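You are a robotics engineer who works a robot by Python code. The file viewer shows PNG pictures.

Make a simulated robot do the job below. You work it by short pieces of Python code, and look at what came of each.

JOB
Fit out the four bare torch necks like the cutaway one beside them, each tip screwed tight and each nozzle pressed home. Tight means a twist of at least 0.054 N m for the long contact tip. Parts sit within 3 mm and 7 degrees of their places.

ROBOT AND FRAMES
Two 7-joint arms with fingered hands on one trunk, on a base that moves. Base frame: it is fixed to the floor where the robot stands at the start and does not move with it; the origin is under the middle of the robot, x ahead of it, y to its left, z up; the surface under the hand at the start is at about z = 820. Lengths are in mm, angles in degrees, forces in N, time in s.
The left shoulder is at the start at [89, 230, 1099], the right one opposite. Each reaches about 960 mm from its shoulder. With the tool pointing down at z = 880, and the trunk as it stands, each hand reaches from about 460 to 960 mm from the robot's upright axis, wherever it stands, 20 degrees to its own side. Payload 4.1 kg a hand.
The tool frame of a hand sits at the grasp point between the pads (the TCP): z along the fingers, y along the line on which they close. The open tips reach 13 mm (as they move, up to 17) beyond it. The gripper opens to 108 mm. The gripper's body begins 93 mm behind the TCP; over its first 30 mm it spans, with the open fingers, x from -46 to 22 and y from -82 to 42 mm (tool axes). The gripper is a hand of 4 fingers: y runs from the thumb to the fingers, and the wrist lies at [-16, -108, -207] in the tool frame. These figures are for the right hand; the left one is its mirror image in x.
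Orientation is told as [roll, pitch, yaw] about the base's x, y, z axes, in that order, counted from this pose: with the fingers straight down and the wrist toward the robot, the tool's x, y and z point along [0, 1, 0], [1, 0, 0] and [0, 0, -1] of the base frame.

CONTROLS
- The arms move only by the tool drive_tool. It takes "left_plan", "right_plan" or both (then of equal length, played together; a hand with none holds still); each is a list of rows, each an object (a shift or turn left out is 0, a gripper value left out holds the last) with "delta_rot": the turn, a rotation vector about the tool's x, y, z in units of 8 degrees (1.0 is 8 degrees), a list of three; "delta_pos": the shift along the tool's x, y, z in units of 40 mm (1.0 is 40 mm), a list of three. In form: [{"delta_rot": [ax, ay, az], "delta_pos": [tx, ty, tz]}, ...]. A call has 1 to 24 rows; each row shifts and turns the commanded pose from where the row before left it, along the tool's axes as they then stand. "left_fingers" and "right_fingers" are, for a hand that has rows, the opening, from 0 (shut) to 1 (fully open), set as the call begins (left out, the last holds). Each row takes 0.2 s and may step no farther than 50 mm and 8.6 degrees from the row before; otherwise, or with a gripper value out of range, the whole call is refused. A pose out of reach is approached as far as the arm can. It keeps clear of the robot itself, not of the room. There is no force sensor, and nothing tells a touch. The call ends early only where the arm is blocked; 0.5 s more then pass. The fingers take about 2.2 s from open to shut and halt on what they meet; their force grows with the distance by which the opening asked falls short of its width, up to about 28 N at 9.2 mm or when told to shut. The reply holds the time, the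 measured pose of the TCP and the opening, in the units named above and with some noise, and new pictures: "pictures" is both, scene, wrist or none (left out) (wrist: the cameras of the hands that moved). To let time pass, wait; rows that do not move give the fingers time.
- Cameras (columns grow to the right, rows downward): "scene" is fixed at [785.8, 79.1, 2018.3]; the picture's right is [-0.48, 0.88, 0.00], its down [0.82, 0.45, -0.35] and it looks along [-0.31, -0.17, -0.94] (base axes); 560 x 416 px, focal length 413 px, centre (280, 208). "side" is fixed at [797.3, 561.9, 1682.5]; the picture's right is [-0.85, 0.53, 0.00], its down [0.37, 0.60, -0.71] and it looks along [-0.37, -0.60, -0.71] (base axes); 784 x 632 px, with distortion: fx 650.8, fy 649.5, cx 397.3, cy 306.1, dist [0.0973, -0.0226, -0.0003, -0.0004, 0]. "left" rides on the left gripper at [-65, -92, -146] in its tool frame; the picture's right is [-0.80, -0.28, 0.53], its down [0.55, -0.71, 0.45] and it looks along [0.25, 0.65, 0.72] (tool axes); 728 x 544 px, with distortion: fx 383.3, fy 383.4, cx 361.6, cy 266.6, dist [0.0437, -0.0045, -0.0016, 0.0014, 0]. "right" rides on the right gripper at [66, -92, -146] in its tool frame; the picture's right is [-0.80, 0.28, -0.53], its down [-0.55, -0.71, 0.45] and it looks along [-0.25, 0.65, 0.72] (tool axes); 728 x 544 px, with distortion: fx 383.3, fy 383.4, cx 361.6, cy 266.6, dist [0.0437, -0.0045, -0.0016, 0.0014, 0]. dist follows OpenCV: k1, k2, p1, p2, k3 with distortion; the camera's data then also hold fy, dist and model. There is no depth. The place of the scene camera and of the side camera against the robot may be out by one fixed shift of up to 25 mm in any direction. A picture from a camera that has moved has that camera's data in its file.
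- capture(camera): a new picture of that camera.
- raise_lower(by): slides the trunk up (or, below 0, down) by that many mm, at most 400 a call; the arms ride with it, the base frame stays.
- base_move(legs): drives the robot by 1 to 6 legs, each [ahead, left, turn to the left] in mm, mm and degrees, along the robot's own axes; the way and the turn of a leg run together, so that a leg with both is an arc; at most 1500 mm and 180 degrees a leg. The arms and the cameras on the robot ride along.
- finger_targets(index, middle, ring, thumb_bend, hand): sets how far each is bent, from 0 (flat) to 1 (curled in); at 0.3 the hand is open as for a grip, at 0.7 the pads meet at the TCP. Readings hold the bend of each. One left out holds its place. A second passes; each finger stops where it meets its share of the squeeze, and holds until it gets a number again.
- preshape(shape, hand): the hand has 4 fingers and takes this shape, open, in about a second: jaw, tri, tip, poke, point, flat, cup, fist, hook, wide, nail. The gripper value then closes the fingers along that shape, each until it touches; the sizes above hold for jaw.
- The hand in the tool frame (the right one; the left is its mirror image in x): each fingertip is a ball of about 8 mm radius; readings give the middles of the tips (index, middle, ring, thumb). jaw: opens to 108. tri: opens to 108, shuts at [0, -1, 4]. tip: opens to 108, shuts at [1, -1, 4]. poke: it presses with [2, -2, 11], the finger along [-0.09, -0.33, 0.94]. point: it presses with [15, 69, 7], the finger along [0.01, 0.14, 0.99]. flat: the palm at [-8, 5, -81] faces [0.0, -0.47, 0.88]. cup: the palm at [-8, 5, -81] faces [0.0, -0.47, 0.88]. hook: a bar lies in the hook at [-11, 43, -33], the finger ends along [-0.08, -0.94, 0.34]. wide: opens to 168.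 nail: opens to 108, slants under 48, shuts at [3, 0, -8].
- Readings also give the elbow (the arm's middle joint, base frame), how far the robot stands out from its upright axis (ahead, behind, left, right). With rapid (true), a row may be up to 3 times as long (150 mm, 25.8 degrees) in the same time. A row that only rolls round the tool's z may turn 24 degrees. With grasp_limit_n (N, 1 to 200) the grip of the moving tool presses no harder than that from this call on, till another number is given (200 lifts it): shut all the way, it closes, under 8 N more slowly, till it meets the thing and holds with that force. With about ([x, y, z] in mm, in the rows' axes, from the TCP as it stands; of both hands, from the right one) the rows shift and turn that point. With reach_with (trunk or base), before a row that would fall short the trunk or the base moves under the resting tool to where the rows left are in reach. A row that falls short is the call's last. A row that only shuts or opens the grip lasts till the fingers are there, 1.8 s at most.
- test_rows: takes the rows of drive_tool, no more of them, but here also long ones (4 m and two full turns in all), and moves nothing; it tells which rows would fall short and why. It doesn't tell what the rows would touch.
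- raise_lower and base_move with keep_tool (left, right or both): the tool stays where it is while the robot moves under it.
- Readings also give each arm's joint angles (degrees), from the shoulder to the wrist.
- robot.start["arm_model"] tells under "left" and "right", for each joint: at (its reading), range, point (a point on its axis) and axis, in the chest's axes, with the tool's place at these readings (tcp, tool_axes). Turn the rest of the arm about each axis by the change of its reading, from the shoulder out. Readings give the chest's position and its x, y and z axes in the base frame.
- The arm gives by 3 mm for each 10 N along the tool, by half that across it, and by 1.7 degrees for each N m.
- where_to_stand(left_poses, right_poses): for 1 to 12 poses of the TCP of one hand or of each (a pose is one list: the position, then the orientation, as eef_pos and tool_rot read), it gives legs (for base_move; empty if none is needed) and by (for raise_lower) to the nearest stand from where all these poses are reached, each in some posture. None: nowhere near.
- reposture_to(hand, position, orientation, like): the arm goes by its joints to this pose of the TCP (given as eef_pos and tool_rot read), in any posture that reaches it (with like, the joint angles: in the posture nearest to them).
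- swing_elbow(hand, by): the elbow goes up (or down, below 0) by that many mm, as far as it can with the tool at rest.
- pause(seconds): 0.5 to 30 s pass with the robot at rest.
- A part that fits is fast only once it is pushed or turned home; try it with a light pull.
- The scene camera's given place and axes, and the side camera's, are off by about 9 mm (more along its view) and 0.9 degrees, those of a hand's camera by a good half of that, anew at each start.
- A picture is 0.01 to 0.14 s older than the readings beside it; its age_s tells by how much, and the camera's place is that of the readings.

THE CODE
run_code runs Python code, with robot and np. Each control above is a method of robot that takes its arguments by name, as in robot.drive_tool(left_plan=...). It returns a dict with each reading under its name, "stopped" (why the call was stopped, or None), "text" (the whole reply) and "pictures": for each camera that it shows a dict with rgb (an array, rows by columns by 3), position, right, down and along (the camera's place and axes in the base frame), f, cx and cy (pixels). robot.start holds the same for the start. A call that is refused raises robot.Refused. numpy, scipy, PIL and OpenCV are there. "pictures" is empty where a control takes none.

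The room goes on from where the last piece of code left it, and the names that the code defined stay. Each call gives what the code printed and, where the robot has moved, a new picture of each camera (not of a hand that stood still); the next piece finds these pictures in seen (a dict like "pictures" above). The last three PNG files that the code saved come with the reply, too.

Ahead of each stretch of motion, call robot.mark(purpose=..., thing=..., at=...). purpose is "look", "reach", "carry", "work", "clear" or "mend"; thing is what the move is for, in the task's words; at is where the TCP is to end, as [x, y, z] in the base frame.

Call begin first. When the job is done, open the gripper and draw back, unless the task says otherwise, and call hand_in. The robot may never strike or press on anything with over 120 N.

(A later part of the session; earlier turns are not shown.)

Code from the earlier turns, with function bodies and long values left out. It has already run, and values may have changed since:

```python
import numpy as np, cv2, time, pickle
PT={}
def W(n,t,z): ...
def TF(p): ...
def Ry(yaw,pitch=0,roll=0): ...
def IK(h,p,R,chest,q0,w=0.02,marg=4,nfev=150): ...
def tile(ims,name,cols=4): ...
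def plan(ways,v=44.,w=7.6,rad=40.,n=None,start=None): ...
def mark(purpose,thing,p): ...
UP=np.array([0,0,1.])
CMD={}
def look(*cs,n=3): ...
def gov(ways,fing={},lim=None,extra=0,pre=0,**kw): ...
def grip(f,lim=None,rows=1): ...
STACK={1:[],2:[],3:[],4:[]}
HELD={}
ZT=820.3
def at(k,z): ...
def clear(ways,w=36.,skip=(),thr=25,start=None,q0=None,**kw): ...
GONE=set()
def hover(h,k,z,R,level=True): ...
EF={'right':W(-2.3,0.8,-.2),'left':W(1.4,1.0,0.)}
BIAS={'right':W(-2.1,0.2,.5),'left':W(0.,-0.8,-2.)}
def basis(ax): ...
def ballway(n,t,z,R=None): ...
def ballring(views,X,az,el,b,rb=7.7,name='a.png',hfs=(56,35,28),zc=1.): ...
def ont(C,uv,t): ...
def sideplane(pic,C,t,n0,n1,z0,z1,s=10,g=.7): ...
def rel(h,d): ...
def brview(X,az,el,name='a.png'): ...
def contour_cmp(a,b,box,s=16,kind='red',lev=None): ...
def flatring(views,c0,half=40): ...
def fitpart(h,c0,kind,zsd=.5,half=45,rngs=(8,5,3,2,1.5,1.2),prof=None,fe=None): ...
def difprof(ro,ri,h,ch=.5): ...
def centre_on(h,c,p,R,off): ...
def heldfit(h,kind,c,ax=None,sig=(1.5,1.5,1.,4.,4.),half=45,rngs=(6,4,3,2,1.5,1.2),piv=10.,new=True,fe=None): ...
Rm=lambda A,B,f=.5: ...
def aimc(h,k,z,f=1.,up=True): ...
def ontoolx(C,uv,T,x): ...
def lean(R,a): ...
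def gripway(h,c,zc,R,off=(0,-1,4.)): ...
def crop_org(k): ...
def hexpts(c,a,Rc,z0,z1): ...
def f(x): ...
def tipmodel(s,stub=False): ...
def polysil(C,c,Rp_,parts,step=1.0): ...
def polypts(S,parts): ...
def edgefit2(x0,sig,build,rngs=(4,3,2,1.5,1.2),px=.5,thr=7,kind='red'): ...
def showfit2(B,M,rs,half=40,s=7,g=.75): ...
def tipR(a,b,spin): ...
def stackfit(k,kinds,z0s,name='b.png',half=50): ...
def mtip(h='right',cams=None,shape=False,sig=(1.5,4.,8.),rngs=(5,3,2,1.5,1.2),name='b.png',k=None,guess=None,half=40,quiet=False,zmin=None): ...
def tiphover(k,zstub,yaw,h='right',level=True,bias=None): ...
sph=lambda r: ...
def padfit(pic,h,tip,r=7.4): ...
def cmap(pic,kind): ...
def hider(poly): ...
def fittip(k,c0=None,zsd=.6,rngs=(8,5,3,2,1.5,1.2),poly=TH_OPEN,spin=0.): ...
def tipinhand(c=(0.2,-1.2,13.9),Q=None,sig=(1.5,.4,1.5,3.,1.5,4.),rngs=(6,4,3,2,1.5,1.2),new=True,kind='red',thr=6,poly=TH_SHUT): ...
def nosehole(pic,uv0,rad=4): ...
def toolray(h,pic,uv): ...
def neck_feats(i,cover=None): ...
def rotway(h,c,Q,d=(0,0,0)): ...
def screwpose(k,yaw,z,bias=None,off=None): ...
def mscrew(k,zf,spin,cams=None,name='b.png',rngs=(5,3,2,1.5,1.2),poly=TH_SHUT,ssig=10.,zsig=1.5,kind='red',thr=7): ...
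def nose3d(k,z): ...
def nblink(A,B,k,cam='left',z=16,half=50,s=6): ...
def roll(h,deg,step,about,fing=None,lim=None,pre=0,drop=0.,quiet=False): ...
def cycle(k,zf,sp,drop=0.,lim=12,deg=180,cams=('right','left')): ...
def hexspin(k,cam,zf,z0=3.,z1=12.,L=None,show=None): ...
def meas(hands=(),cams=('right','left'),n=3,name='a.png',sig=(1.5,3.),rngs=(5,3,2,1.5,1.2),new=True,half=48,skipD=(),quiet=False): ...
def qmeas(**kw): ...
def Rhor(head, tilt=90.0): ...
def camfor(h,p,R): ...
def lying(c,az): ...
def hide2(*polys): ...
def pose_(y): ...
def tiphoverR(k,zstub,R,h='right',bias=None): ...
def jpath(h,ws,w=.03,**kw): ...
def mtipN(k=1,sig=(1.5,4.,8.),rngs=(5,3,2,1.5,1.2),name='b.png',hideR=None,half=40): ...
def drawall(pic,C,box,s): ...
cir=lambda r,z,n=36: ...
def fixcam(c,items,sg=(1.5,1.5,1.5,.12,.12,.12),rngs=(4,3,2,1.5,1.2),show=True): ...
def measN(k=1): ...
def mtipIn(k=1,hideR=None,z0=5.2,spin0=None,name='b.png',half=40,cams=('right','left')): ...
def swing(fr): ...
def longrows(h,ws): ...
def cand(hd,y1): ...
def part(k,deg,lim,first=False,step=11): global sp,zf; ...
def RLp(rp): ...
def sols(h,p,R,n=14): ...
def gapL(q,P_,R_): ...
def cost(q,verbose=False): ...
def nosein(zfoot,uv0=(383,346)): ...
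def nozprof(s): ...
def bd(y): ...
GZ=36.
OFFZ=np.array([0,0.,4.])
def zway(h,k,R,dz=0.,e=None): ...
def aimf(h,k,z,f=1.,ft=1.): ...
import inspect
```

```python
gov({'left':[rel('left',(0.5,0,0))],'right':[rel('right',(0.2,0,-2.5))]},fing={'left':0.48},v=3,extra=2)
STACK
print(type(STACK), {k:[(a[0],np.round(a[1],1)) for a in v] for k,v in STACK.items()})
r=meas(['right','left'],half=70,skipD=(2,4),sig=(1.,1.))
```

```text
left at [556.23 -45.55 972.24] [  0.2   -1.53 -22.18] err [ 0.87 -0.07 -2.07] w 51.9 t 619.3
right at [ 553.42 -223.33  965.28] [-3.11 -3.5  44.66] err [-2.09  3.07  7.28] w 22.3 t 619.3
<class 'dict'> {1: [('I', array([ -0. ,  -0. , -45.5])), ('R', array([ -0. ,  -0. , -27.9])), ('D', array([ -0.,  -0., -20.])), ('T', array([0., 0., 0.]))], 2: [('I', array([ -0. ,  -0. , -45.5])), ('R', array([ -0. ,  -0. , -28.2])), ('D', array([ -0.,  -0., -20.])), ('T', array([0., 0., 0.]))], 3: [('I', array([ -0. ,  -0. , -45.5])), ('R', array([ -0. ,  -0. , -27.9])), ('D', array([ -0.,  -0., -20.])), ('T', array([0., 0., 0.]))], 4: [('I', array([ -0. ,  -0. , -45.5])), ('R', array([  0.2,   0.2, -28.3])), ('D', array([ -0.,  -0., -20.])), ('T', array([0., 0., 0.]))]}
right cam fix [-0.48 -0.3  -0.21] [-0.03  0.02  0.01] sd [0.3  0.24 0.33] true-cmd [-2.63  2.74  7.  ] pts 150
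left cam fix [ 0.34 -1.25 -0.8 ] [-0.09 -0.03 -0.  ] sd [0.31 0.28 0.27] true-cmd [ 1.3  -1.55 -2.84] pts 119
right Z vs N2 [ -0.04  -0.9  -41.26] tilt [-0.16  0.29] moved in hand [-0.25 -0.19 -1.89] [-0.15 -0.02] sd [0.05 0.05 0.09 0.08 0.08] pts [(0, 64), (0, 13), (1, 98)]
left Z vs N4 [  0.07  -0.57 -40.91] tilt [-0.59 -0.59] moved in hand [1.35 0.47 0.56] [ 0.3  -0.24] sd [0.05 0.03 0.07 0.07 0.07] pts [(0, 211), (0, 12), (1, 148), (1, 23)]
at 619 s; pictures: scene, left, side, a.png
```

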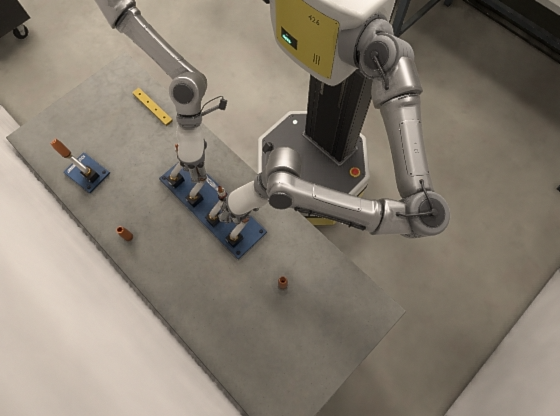

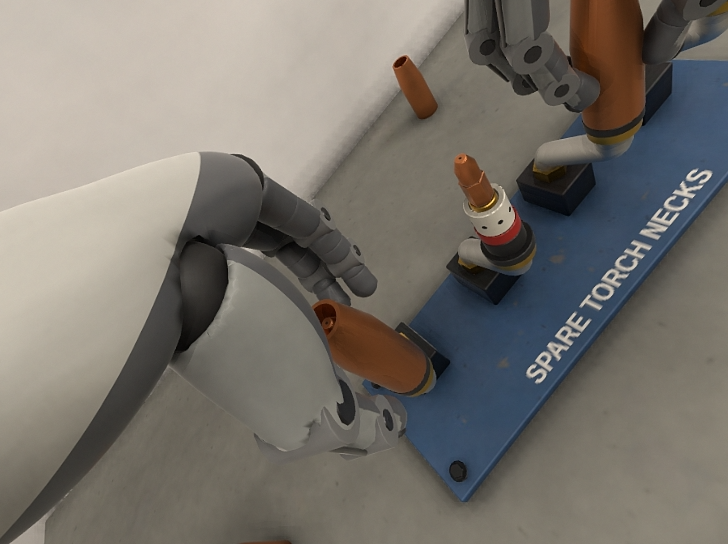

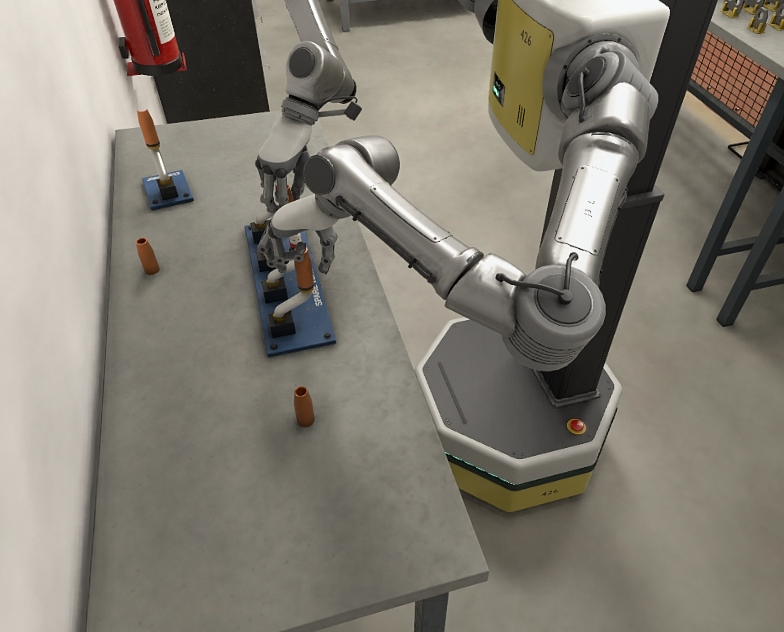

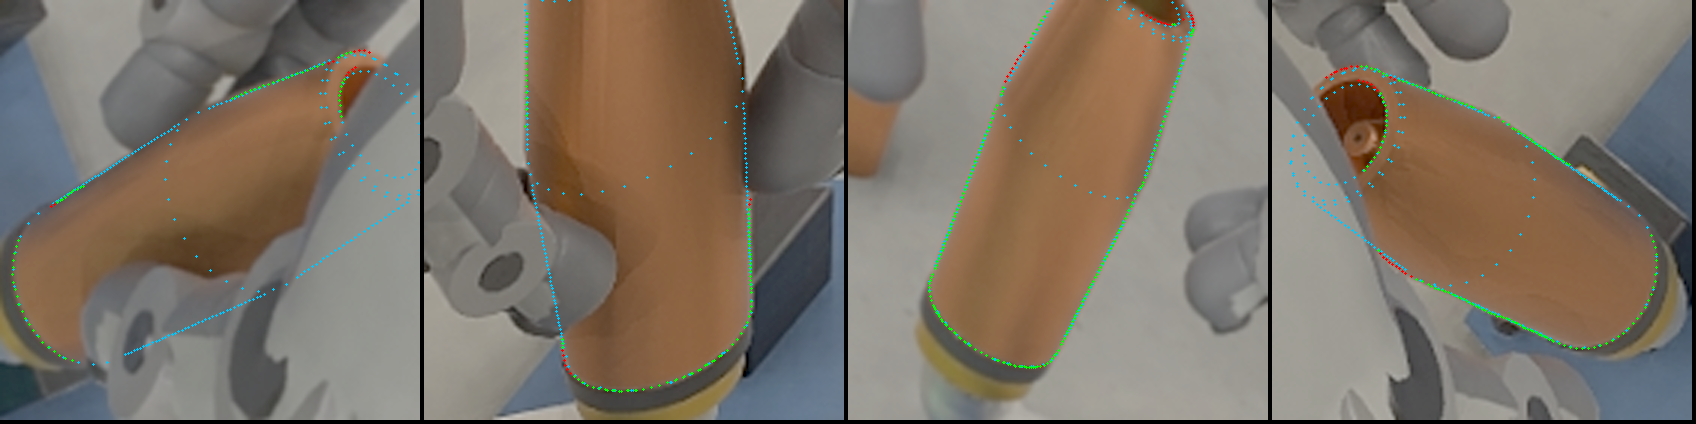

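```python
STACK[4].append(('Z',np.array([0,0,-40.8]),UP)); del HELD['left']
gov({'right':[rel('right',(0,1.0,10.5))]},v=4)
r=meas(['right'],half=70,skipD=(2,4),sig=(1.,1.))
```

```text
right at [ 553.   -223.41  967.4 ] [-2.9  -2.98 44.52] err [-2.51  1.99 -1.11] w 21.3 t 620.6
right cam fix [ 0.35 -0.18  0.09] [-0.03 -0.01 -0.01] sd [0.3  0.23 0.31] true-cmd [-2.13  1.73 -1.  ] pts 155
left cam fix [ 0.32 -0.98 -1.  ] [-0.08  0.01  0.01] sd [0.31 0.27 0.28] true-cmd [ 1.53 -1.06 -3.25] pts 126
right Z vs N2 [ -0.11  -0.88 -41.08] tilt [-0.08  0.94] moved in hand [ 0.43 -0.19  2.28] [0.3  0.16] sd [0.05 0.05 0.09 0.09 0.08] pts [(0, 66), (0, 15), (1, 104)]
at 621 s; pictures: scene, side, a.png
```

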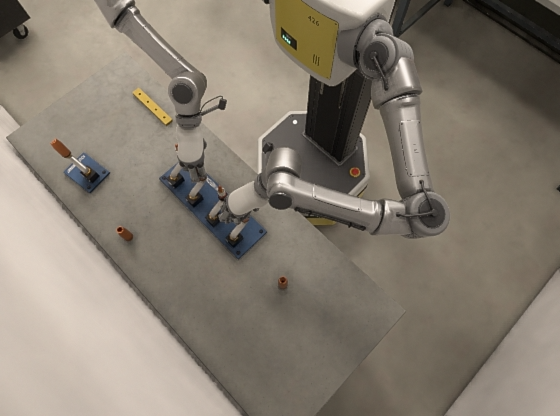

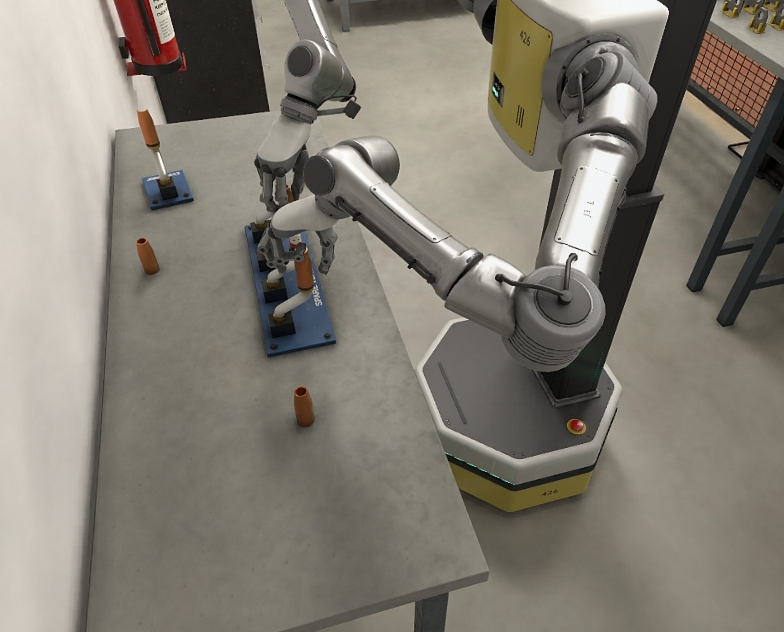

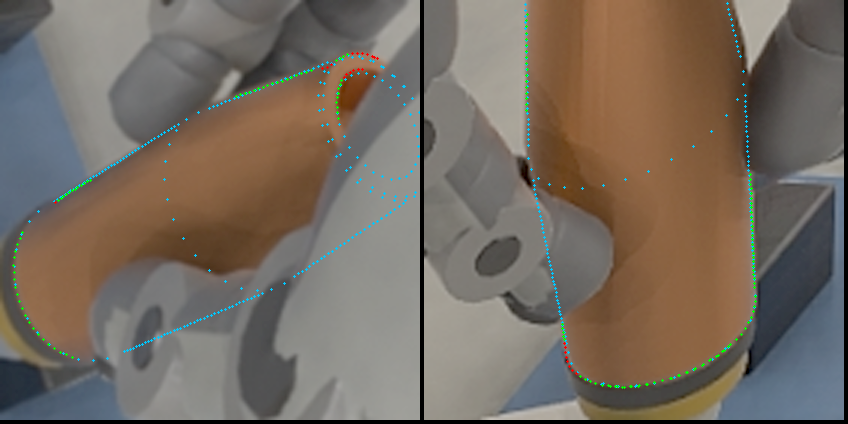

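```python
STACK[2].append(('Z',np.array([0,0,-41.1]),UP))
print({k:TF(PT[k]) for k in PT if k[0]=='Z'},GZ,OFFZ,EF,BIAS)
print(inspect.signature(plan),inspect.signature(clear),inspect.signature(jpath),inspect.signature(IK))
def up_(h,z): p,R=CMD[h]; return (np.array([p[0],p[1],z]),R)
for yr in (45,30,15):
    Rr=Ry(yr); Rl=Ry(20)
    hr=zway('right','Z1',Rr,56,e=W(0,1,0)); hl=zway('left','Z3',Rl,56,e=W(1.5,0,-2))
    ways={'right':[up_('right',1030),(W(690,-255,1025),Ry((yr+45)/2)),(hr[0]+UP*25,Rr),hr],
          'left':[up_('left',1030),(W(580,70,1025),Ry(5)),(hl[0]+UP*25,Rl),hl]}
    print(yr); 
    try: print(clear(ways,w=52,skip=('Z1','Z3')))
    except Exception as e: print('E',e)
    pl=plan(ways,start=CMD); print({k:len(v) for k,v in pl.items()})
    print(robot.test_rows(**pl)['text'][:600])
```

```text
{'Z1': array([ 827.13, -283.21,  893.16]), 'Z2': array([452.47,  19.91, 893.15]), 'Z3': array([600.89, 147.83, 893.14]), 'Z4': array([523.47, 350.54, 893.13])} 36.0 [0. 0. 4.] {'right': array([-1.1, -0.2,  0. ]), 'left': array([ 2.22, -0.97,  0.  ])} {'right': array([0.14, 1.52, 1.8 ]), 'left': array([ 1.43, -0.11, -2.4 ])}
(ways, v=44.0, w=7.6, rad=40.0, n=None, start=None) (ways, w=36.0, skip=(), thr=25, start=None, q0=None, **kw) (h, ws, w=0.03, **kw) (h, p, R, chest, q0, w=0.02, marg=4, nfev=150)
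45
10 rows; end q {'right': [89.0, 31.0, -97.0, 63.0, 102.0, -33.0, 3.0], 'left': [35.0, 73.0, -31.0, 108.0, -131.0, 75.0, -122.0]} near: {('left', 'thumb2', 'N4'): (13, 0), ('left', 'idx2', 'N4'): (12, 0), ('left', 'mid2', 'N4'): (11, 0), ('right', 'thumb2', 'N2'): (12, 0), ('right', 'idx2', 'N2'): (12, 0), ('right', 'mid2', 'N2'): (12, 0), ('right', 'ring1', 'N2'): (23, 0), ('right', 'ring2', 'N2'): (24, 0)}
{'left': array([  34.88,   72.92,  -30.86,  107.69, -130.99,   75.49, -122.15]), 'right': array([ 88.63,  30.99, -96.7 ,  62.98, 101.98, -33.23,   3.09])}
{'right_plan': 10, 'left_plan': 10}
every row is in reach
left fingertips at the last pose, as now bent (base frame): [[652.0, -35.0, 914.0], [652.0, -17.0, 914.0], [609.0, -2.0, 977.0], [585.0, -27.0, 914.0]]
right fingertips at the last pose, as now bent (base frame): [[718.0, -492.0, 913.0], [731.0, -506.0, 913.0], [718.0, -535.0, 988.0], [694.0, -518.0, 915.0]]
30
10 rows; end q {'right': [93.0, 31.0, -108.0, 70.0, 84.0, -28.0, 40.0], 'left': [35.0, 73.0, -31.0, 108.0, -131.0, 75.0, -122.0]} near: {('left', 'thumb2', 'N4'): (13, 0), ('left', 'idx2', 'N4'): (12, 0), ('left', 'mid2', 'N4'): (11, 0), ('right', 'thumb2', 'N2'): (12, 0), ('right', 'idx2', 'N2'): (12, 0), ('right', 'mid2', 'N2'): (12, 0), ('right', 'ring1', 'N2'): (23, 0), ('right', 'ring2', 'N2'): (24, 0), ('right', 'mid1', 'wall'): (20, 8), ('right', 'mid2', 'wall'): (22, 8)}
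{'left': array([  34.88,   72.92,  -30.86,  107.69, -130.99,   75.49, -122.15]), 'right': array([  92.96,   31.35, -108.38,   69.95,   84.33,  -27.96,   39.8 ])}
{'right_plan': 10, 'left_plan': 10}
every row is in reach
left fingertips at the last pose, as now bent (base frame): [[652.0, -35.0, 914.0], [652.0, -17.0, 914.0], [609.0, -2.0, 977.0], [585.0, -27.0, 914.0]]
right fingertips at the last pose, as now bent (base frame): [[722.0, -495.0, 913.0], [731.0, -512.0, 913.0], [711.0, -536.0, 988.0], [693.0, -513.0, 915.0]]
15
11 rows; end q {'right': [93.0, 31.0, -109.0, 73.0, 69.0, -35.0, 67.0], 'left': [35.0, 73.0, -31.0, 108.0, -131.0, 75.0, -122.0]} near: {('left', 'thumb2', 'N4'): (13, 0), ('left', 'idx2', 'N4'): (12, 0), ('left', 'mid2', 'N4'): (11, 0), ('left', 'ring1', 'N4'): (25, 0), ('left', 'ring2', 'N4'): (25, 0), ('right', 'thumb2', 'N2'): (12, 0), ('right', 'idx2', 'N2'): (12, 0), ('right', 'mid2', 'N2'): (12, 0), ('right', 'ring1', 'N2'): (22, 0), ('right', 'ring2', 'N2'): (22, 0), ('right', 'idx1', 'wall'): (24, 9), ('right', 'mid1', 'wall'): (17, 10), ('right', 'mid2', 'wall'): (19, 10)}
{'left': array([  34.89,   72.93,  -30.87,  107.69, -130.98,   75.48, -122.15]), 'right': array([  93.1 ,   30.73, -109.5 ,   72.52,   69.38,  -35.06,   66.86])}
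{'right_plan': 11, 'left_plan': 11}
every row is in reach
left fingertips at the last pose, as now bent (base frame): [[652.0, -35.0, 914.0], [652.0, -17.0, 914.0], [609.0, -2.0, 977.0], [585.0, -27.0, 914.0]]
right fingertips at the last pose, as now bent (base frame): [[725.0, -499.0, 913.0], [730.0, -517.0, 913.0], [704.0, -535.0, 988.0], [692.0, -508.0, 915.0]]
at 621 s; pictures: scene, side
```

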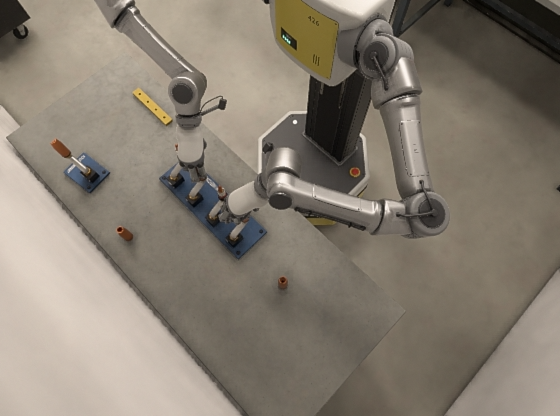

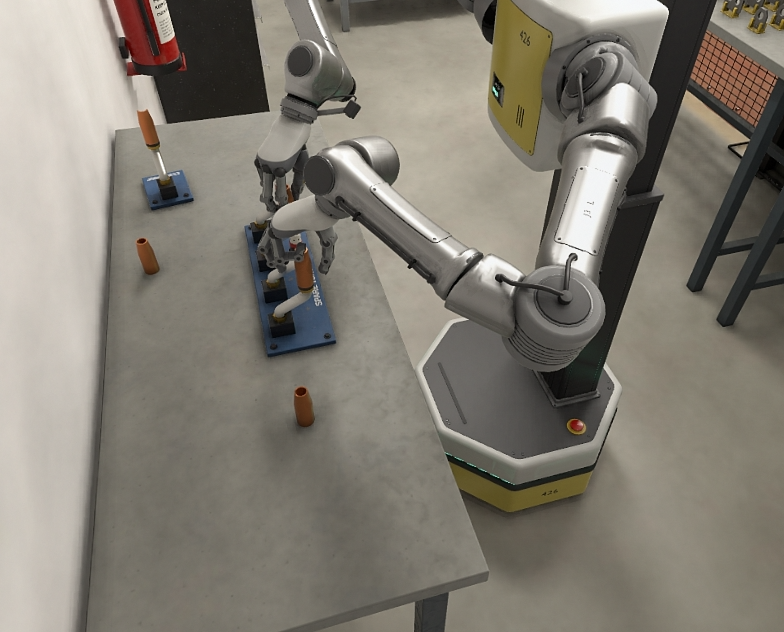

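```python
mark('clear','nozzle',up_('right',1045)[0])
grip({'right':0.47},rows=1); HELD.pop('right',None)
Rr=Ry(45); Rl=Ry(20)
hr=zway('right','Z1',Rr,56,e=W(0,1,0)); hl=zway('left','Z3',Rl,56,e=W(1.5,0,-2))
ways={'right':[(up_('right',1045)[0]+W(-1,1,0),Ry(45)),(W(690,-255,1035),Rr),(hr[0]+UP*30,Rr),hr],
      'left':[up_('left',1045),(W(580,70,1035),Ry(5)),(hl[0]+UP*30,Rl),hl]}
clear(ways,w=51,skip=('Z1','Z3'),rad=25,v=38)
mark('reach','nozzle',hr[0]-UP*56)
gov(ways,fing={'left':0.46,'right':0.46},rad=25,v=38)
look('left','right')
ims=[];FIT={}
for h,k in (('right','Z1'),('left','Z3')):
    c,p,R,im=fitpart(h,at(k,ZT),'Z',.5,half=60); FIT[h]=(c,p,R); ims.append(im)
print(type(ims[0]))
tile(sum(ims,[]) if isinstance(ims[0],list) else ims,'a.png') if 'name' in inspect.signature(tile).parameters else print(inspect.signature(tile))
```

```text
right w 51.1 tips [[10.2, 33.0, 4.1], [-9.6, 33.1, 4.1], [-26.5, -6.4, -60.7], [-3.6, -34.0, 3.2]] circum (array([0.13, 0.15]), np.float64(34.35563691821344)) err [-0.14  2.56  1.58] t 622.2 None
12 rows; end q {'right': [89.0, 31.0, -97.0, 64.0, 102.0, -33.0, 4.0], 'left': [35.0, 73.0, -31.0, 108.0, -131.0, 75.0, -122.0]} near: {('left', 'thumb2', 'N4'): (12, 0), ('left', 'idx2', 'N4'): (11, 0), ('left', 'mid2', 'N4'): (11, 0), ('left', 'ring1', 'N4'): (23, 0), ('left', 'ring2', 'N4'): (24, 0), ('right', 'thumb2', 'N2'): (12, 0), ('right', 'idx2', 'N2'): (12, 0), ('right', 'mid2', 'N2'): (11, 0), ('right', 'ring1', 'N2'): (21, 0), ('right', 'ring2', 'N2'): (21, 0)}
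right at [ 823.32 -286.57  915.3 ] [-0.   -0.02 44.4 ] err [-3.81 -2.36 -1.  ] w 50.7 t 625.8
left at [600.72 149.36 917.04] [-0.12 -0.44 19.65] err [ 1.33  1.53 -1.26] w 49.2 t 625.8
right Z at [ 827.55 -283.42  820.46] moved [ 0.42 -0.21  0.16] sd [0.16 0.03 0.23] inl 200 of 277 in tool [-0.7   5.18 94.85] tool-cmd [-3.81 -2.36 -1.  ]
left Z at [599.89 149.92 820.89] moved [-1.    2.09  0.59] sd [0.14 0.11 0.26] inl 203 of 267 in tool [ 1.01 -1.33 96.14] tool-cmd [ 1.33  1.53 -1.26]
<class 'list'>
at 626 s; pictures: scene, right, left, side, a.png
```

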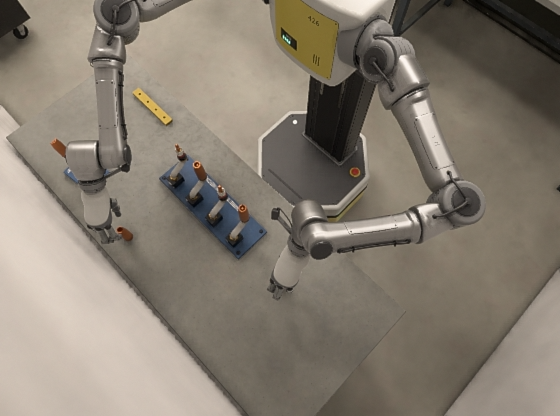

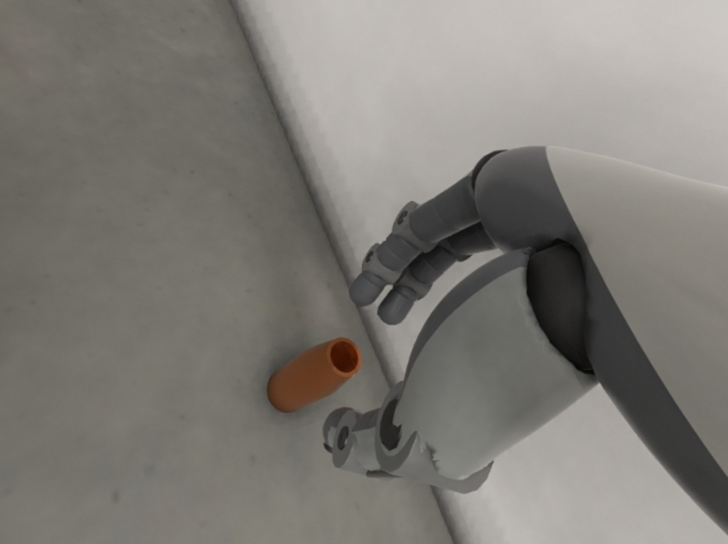

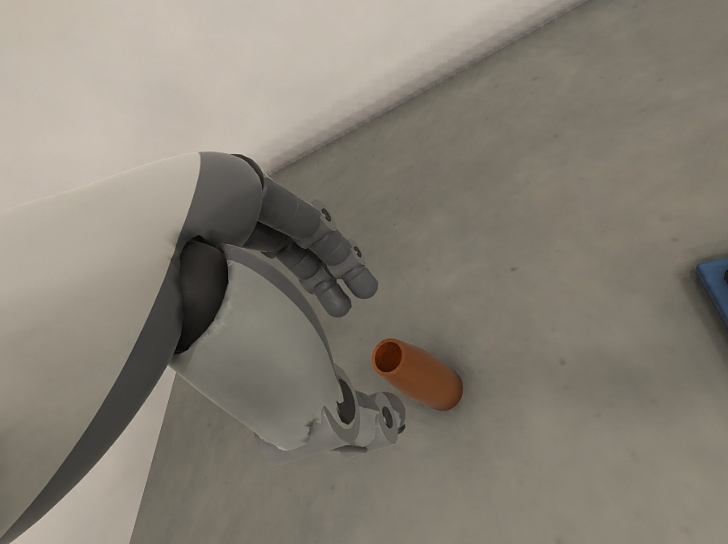

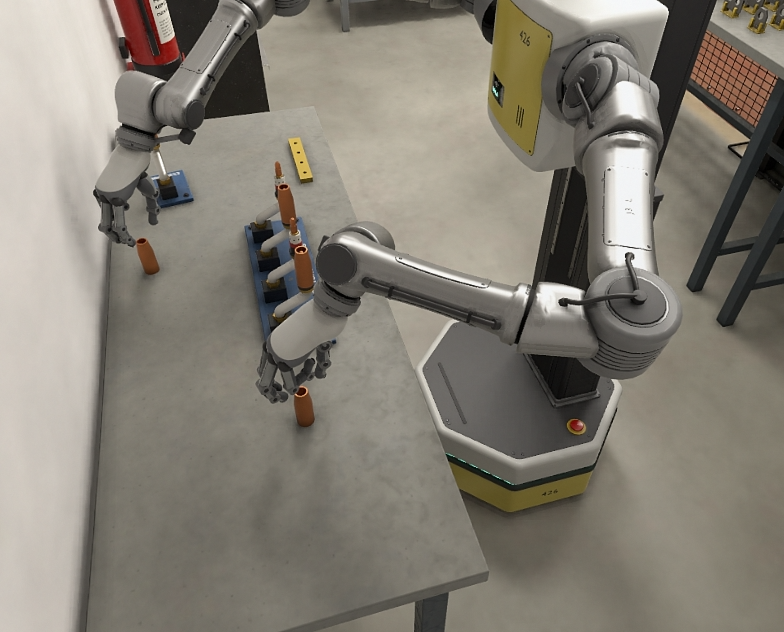

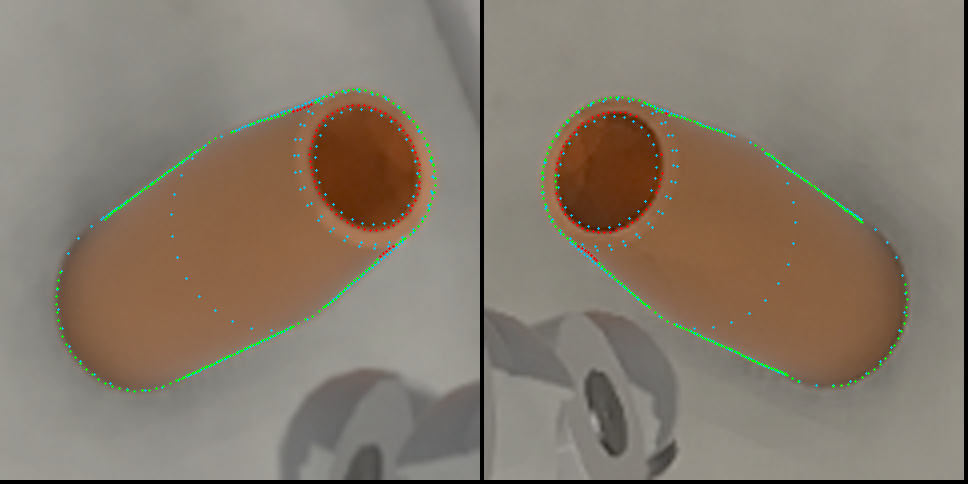

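```python
OFF={'right':(0.8,-0.2,40),'left':(-0.8,-0.2,40)}
wr=centre_on('right',*FIT['right'],OFF['right']); wr=(wr[0]+W(-1.2,-1.2,-0.5),wr[1])
wl=centre_on('left',*FIT['left'],OFF['left']); wl=(wl[0]+W(0,1.0,0),wl[1])
mid=lambda h,w:(w[0]+UP*38,w[1])
gov({'right':[mid('right',wr),wr],'left':[mid('left',wl),wl]},v=18,rad=10)
look('left','right'); ims=[]
for h,k in (('right','Z1'),('left','Z3')):
    c,p,R,im=fitpart(h,FIT[h][0],'Z',.5,half=70); FIT[h]=(c,p,R); ims+=im
tile(ims,'a.png')
```

```text
right at [ 827.79 -285.46  859.88] [ 0.03  0.04 44.38] err [-3.05 -2.75 -1.08] w 50.7 t 627.2
left at [600.17 150.14 861.22] [-0.12 -0.34 19.66] err [ 2.   -0.05 -0.93] w 49.2 t 627.2
right Z at [ 827.69 -283.99  820.14] moved [ 0.15 -0.57 -0.32] sd [0.12 0.03 0.13] inl 191 of 225 in tool [ 1.1   0.98 39.74] tool-cmd [-3.05 -2.75 -1.08]
left Z at [600.12 147.95 820.43] moved [ 0.22 -1.97 -0.46] sd [0.1  0.08 0.15] inl 198 of 227 in tool [-1.96 -1.03 40.79] tool-cmd [ 2.   -0.05 -0.93]
at 627 s; pictures: scene, right, left, side, a.png
```

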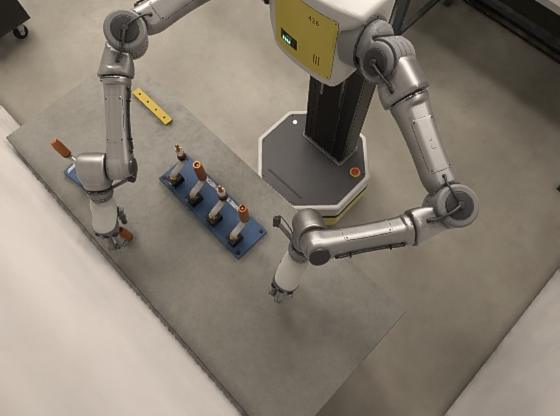

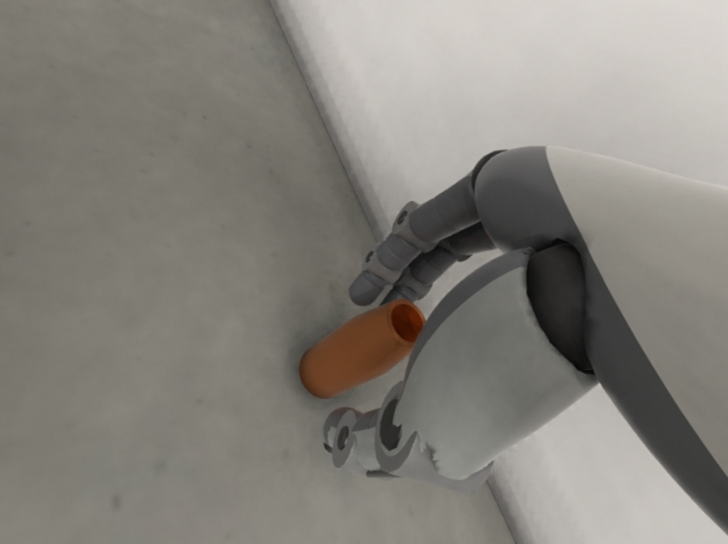

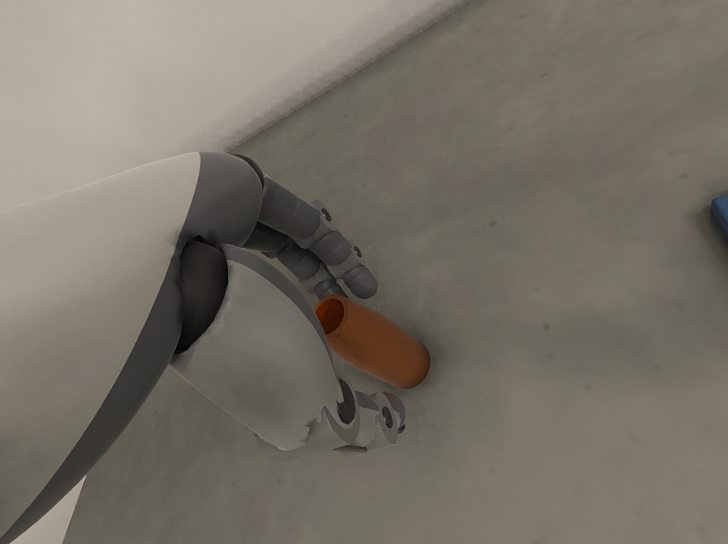

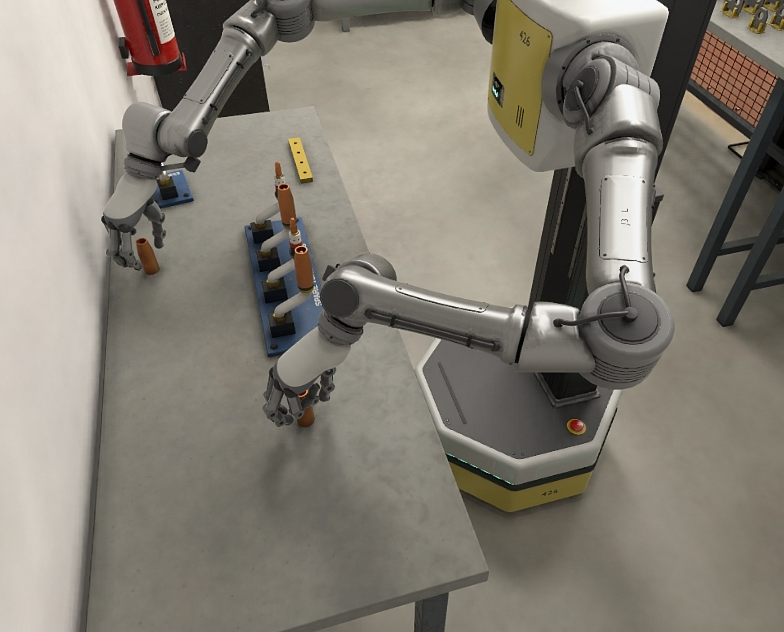

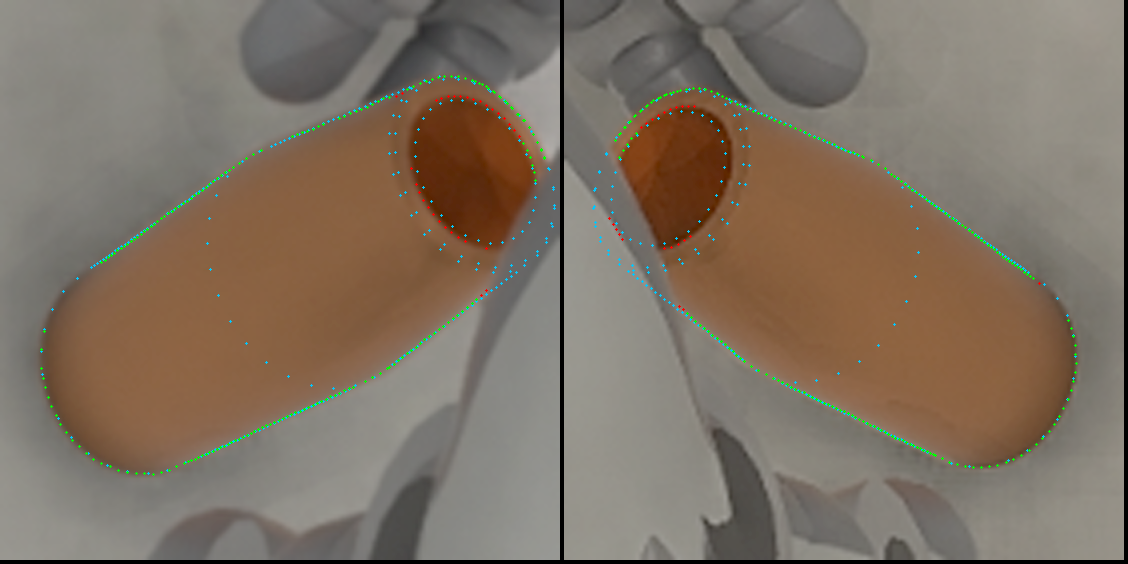

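```python
grip({'right':0,'left':0},lim=12,rows=4)
mark('carry','nozzle',PT['N1']+UP*40)
gov({'right':[rel('right',(0,0,25))],'left':[rel('left',(0,0,25))]},v=14)
GONE|={'Z1','Z3'}
ims=[]
for h in ('right','left'):
    c,p,R=FIT[h]
    ims+=heldfit(h,'Z',R.T@(c-p),sig=(1.5,1.5,.7,3,3),half=70,piv=36.)
tile(ims,'a.png')
```

```text
right w 21.3 tips [[10.0, 16.3, 3.5], [-8.9, 14.9, 3.4], [-27.5, -5.8, -70.0], [-1.7, -21.0, 3.6]] circum (array([ 1.83, -1.62]), np.float64(19.697190370051135)) err [-3.02 -2.86 -0.68] t 629.9 None
left w 19.6 tips [[-8.6, 16.5, 3.9], [10.8, 13.8, 3.5], [26.7, -6.1, -69.8], [1.3, -19.6, 2.9]] circum (array([-1.13, -0.86]), np.float64(18.89825410333967)) err [ 2.34  0.17 -0.94] t 629.9 None
right at [ 825.69 -285.25  884.9 ] [-0.09 -0.03 44.43] err [-5.16 -2.55 -1.06] w 20.4 t 630.8
left at [599.99 150.81 886.81] [-0.16 -0.35 19.66] err [ 1.82  0.62 -0.34] w 19.2 t 630.8
right Z in hand [ 2.17 -3.46 39.63] axis (deg in x,y) [-0.06  0.77] sd [0.16 0.26 0.4  0.2  0.16] inl 116 of 169
left Z in hand [-3.7  -2.87 41.13] axis (deg in x,y) [0.3  0.78] sd [0.16 0.29 0.5  0.17 0.11] inl 133 of 166
at 631 s; pictures: scene, right, left, side, a.png
```

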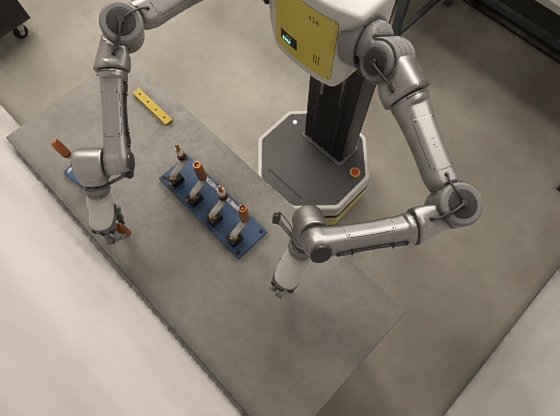

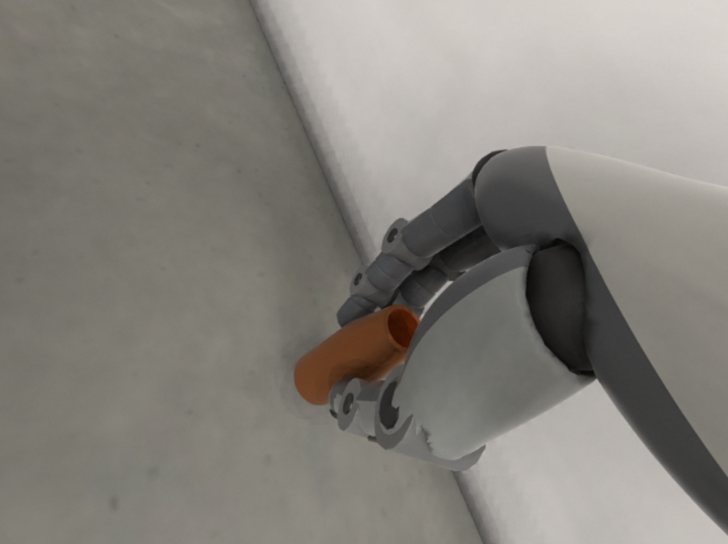

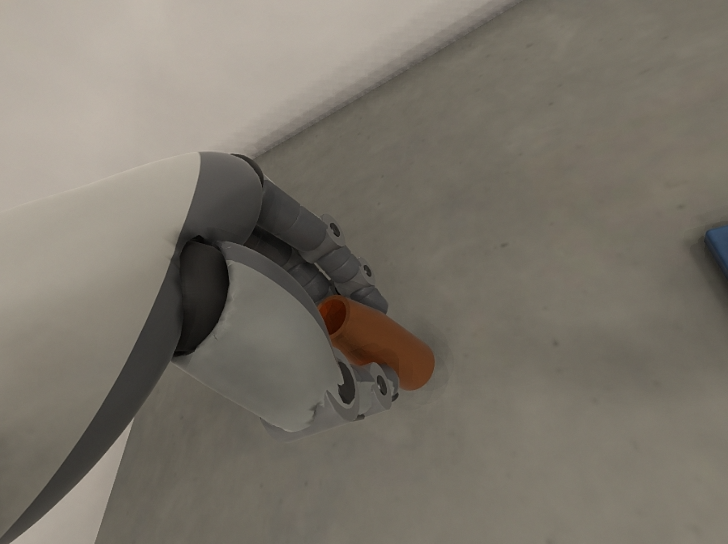

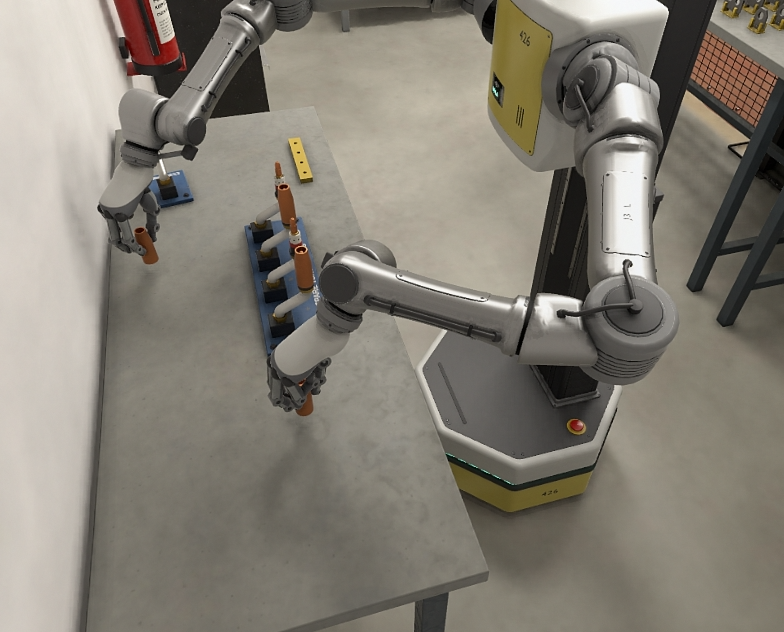

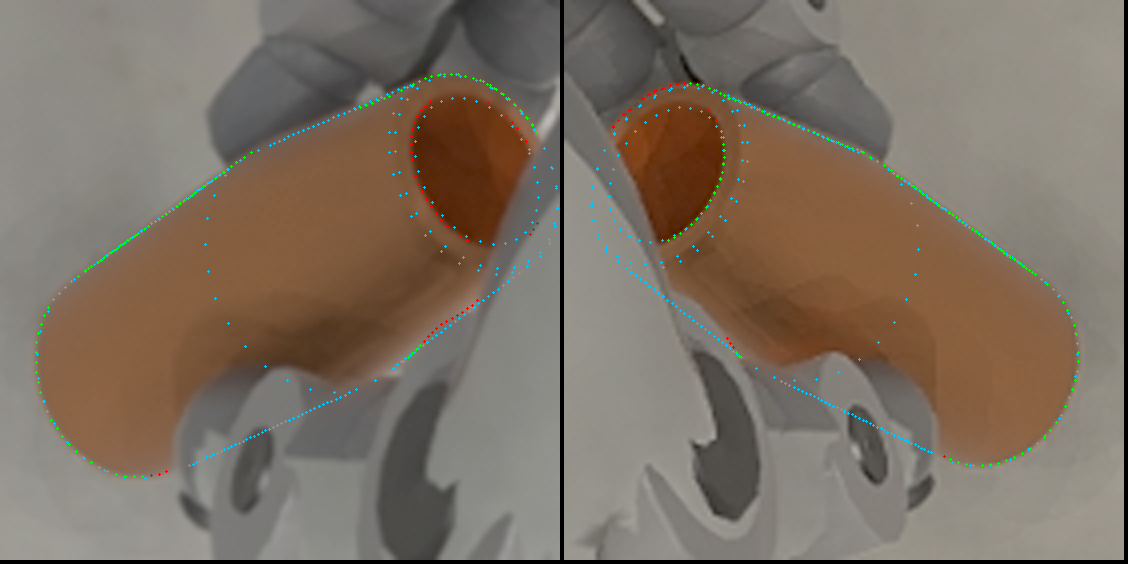

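```python
hr=hover('right',1,38,Ry(45)); hl=hover('left',3,38,Ry(-22))
ways={'right':[(W(800,-290,990),Ry(45)),(W(640,-310,1064),Ry(45)),(hr[0]+UP*10,hr[1]),hr],
      'left':[(W(608,135,1010),Ry(14)),(W(612,20,1068),Ry(-4)),(W(590,-110,1068),Ry(-20)),(hl[0]+UP*10,hl[1]),hl]}
clear(ways,w=22,rad=30,v=36,thr=35)
pl=plan(ways,start=CMD,rad=30,v=36); print(robot.test_rows(**pl)['text'][:300])
dn={'right':[hover('right',1,-41,Ry(45))],'left':[hover('left',3,-41,Ry(-22))]}
q=clear(ways,w=22,rad=30,v=36,thr=0)
clear(dn,w=52,start={'right':hr,'left':hl},q0=q,thr=45,skip=('N1','N3'))
```

```text
14 rows; end q {'right': [105.0, 65.0, -106.0, 133.0, 59.0, -37.0, 63.0], 'left': [62.0, 52.0, -37.0, 117.0, -119.0, 89.0, -136.0]} near: {('right', 'palm', 'wall'): (35, 0), ('right', 'mid1', 'wall'): (35, 0), ('right', 'ring1', 'wall'): (30, 0)}
every row is in reach
left fingertips at the last pose, as now bent (base frame): [[505.0, -304.0, 1047.0], [514.0, -287.0, 1047.0], [510.0, -262.0, 1122.0], [483.0, -272.0, 1047.0]]
right fingertips at the last pose, as now bent (base frame): [[455.0, -444.0, 1044.0], [463.0, -462.0, 1044.0], [452.
14 rows; end q {'right': [105.0, 65.0, -106.0, 133.0, 59.0, -37.0, 63.0], 'left': [62.0, 52.0, -37.0, 117.0, -119.0, 89.0, -136.0]} near: {}
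2 rows; end q {'right': [93.0, 62.0, -105.0, 131.0, 43.0, -38.0, 69.0], 'left': [54.0, 51.0, -41.0, 118.0, -127.0, 83.0, -136.0]} near: {('left', 'ring2', 'N4'): (40, 1), ('right', 'idx2', 'N2'): (34, 1), ('right', 'thumb2', 'S1'): (43, 1), ('right', 'idx1', 'N2'): (33, 1), ('right', 'idx2', 'S1'): (43, 1), ('right', 'mid2', 'S1'): (44, 1)}
at 631 s; pictures: scene, side
```

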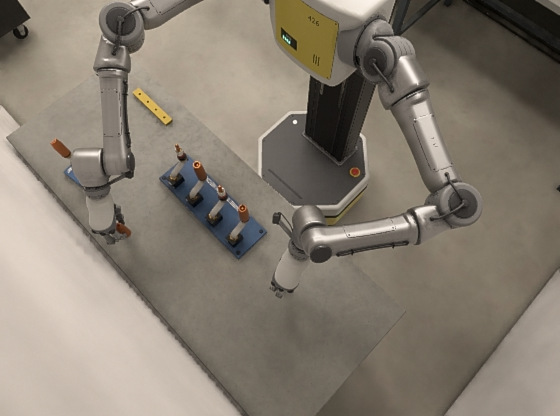

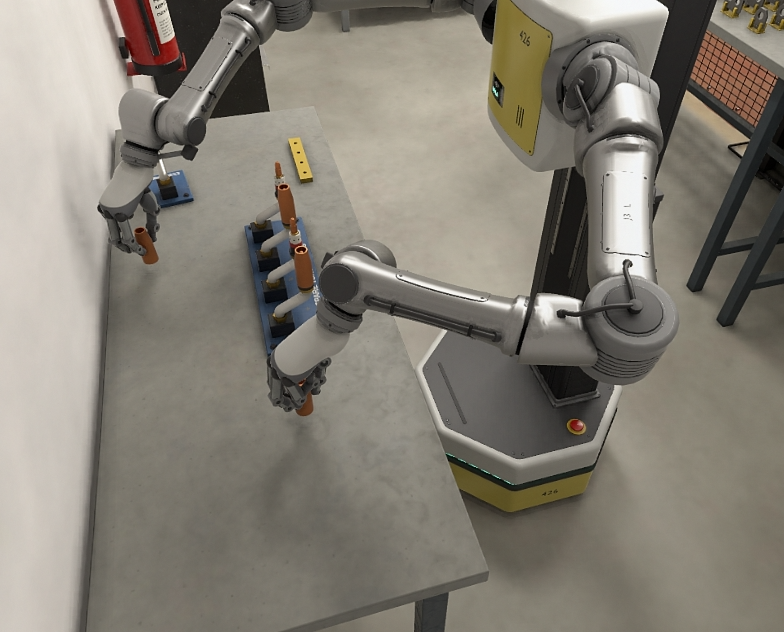

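```python
mark('carry','nozzle',PT['N1']+UP*0)
gov(ways,rad=30,v=36)
r=meas(['right','left'],half=70,skipD=(2,4),sig=(1.5,2.))
```

```text
right at [ 557.74 -317.04 1047.55] [ 0.38 -0.73 44.34] err [-2.15 -0.76  0.83] w 20.8 t 634.8
left at [ 558.97 -130.65 1050.21] [  0.4   -1.14 -22.03] err [ 0.6   2.56 -2.23] w 19.8 t 634.8
right cam fix [ 0.07  0.34 -0.51] [-0.05 -0.02  0.06] sd [0.38 0.29 0.38] true-cmd [-2.05 -0.42  0.34] pts 229
left cam fix [-0.06 -1.37 -0.52] [-0.05 -0.02  0.02] sd [0.42 0.29 0.25] true-cmd [ 0.59  1.11 -2.72] pts 163
right Z vs N1 [-0.84 -1.65 34.73] tilt [-0.12  0.99] moved in hand [-0.76  0.84  1.83] [-0.35  0.67] sd [0.04 0.03 0.08 0.07 0.07] pts [(0, 129), (0, 27), (1, 115)]
left Z vs N3 [ 0.14  1.79 36.83] tilt [ 2.   -0.37] moved in hand [1.2  0.22 0.84] [2.09 0.03] sd [0.05 0.03 0.06 0.07 0.09] pts [(0, 148), (0, 21), (1, 151), (1, 35)]
at 635 s; pictures: scene, right, left, side, a.png
```

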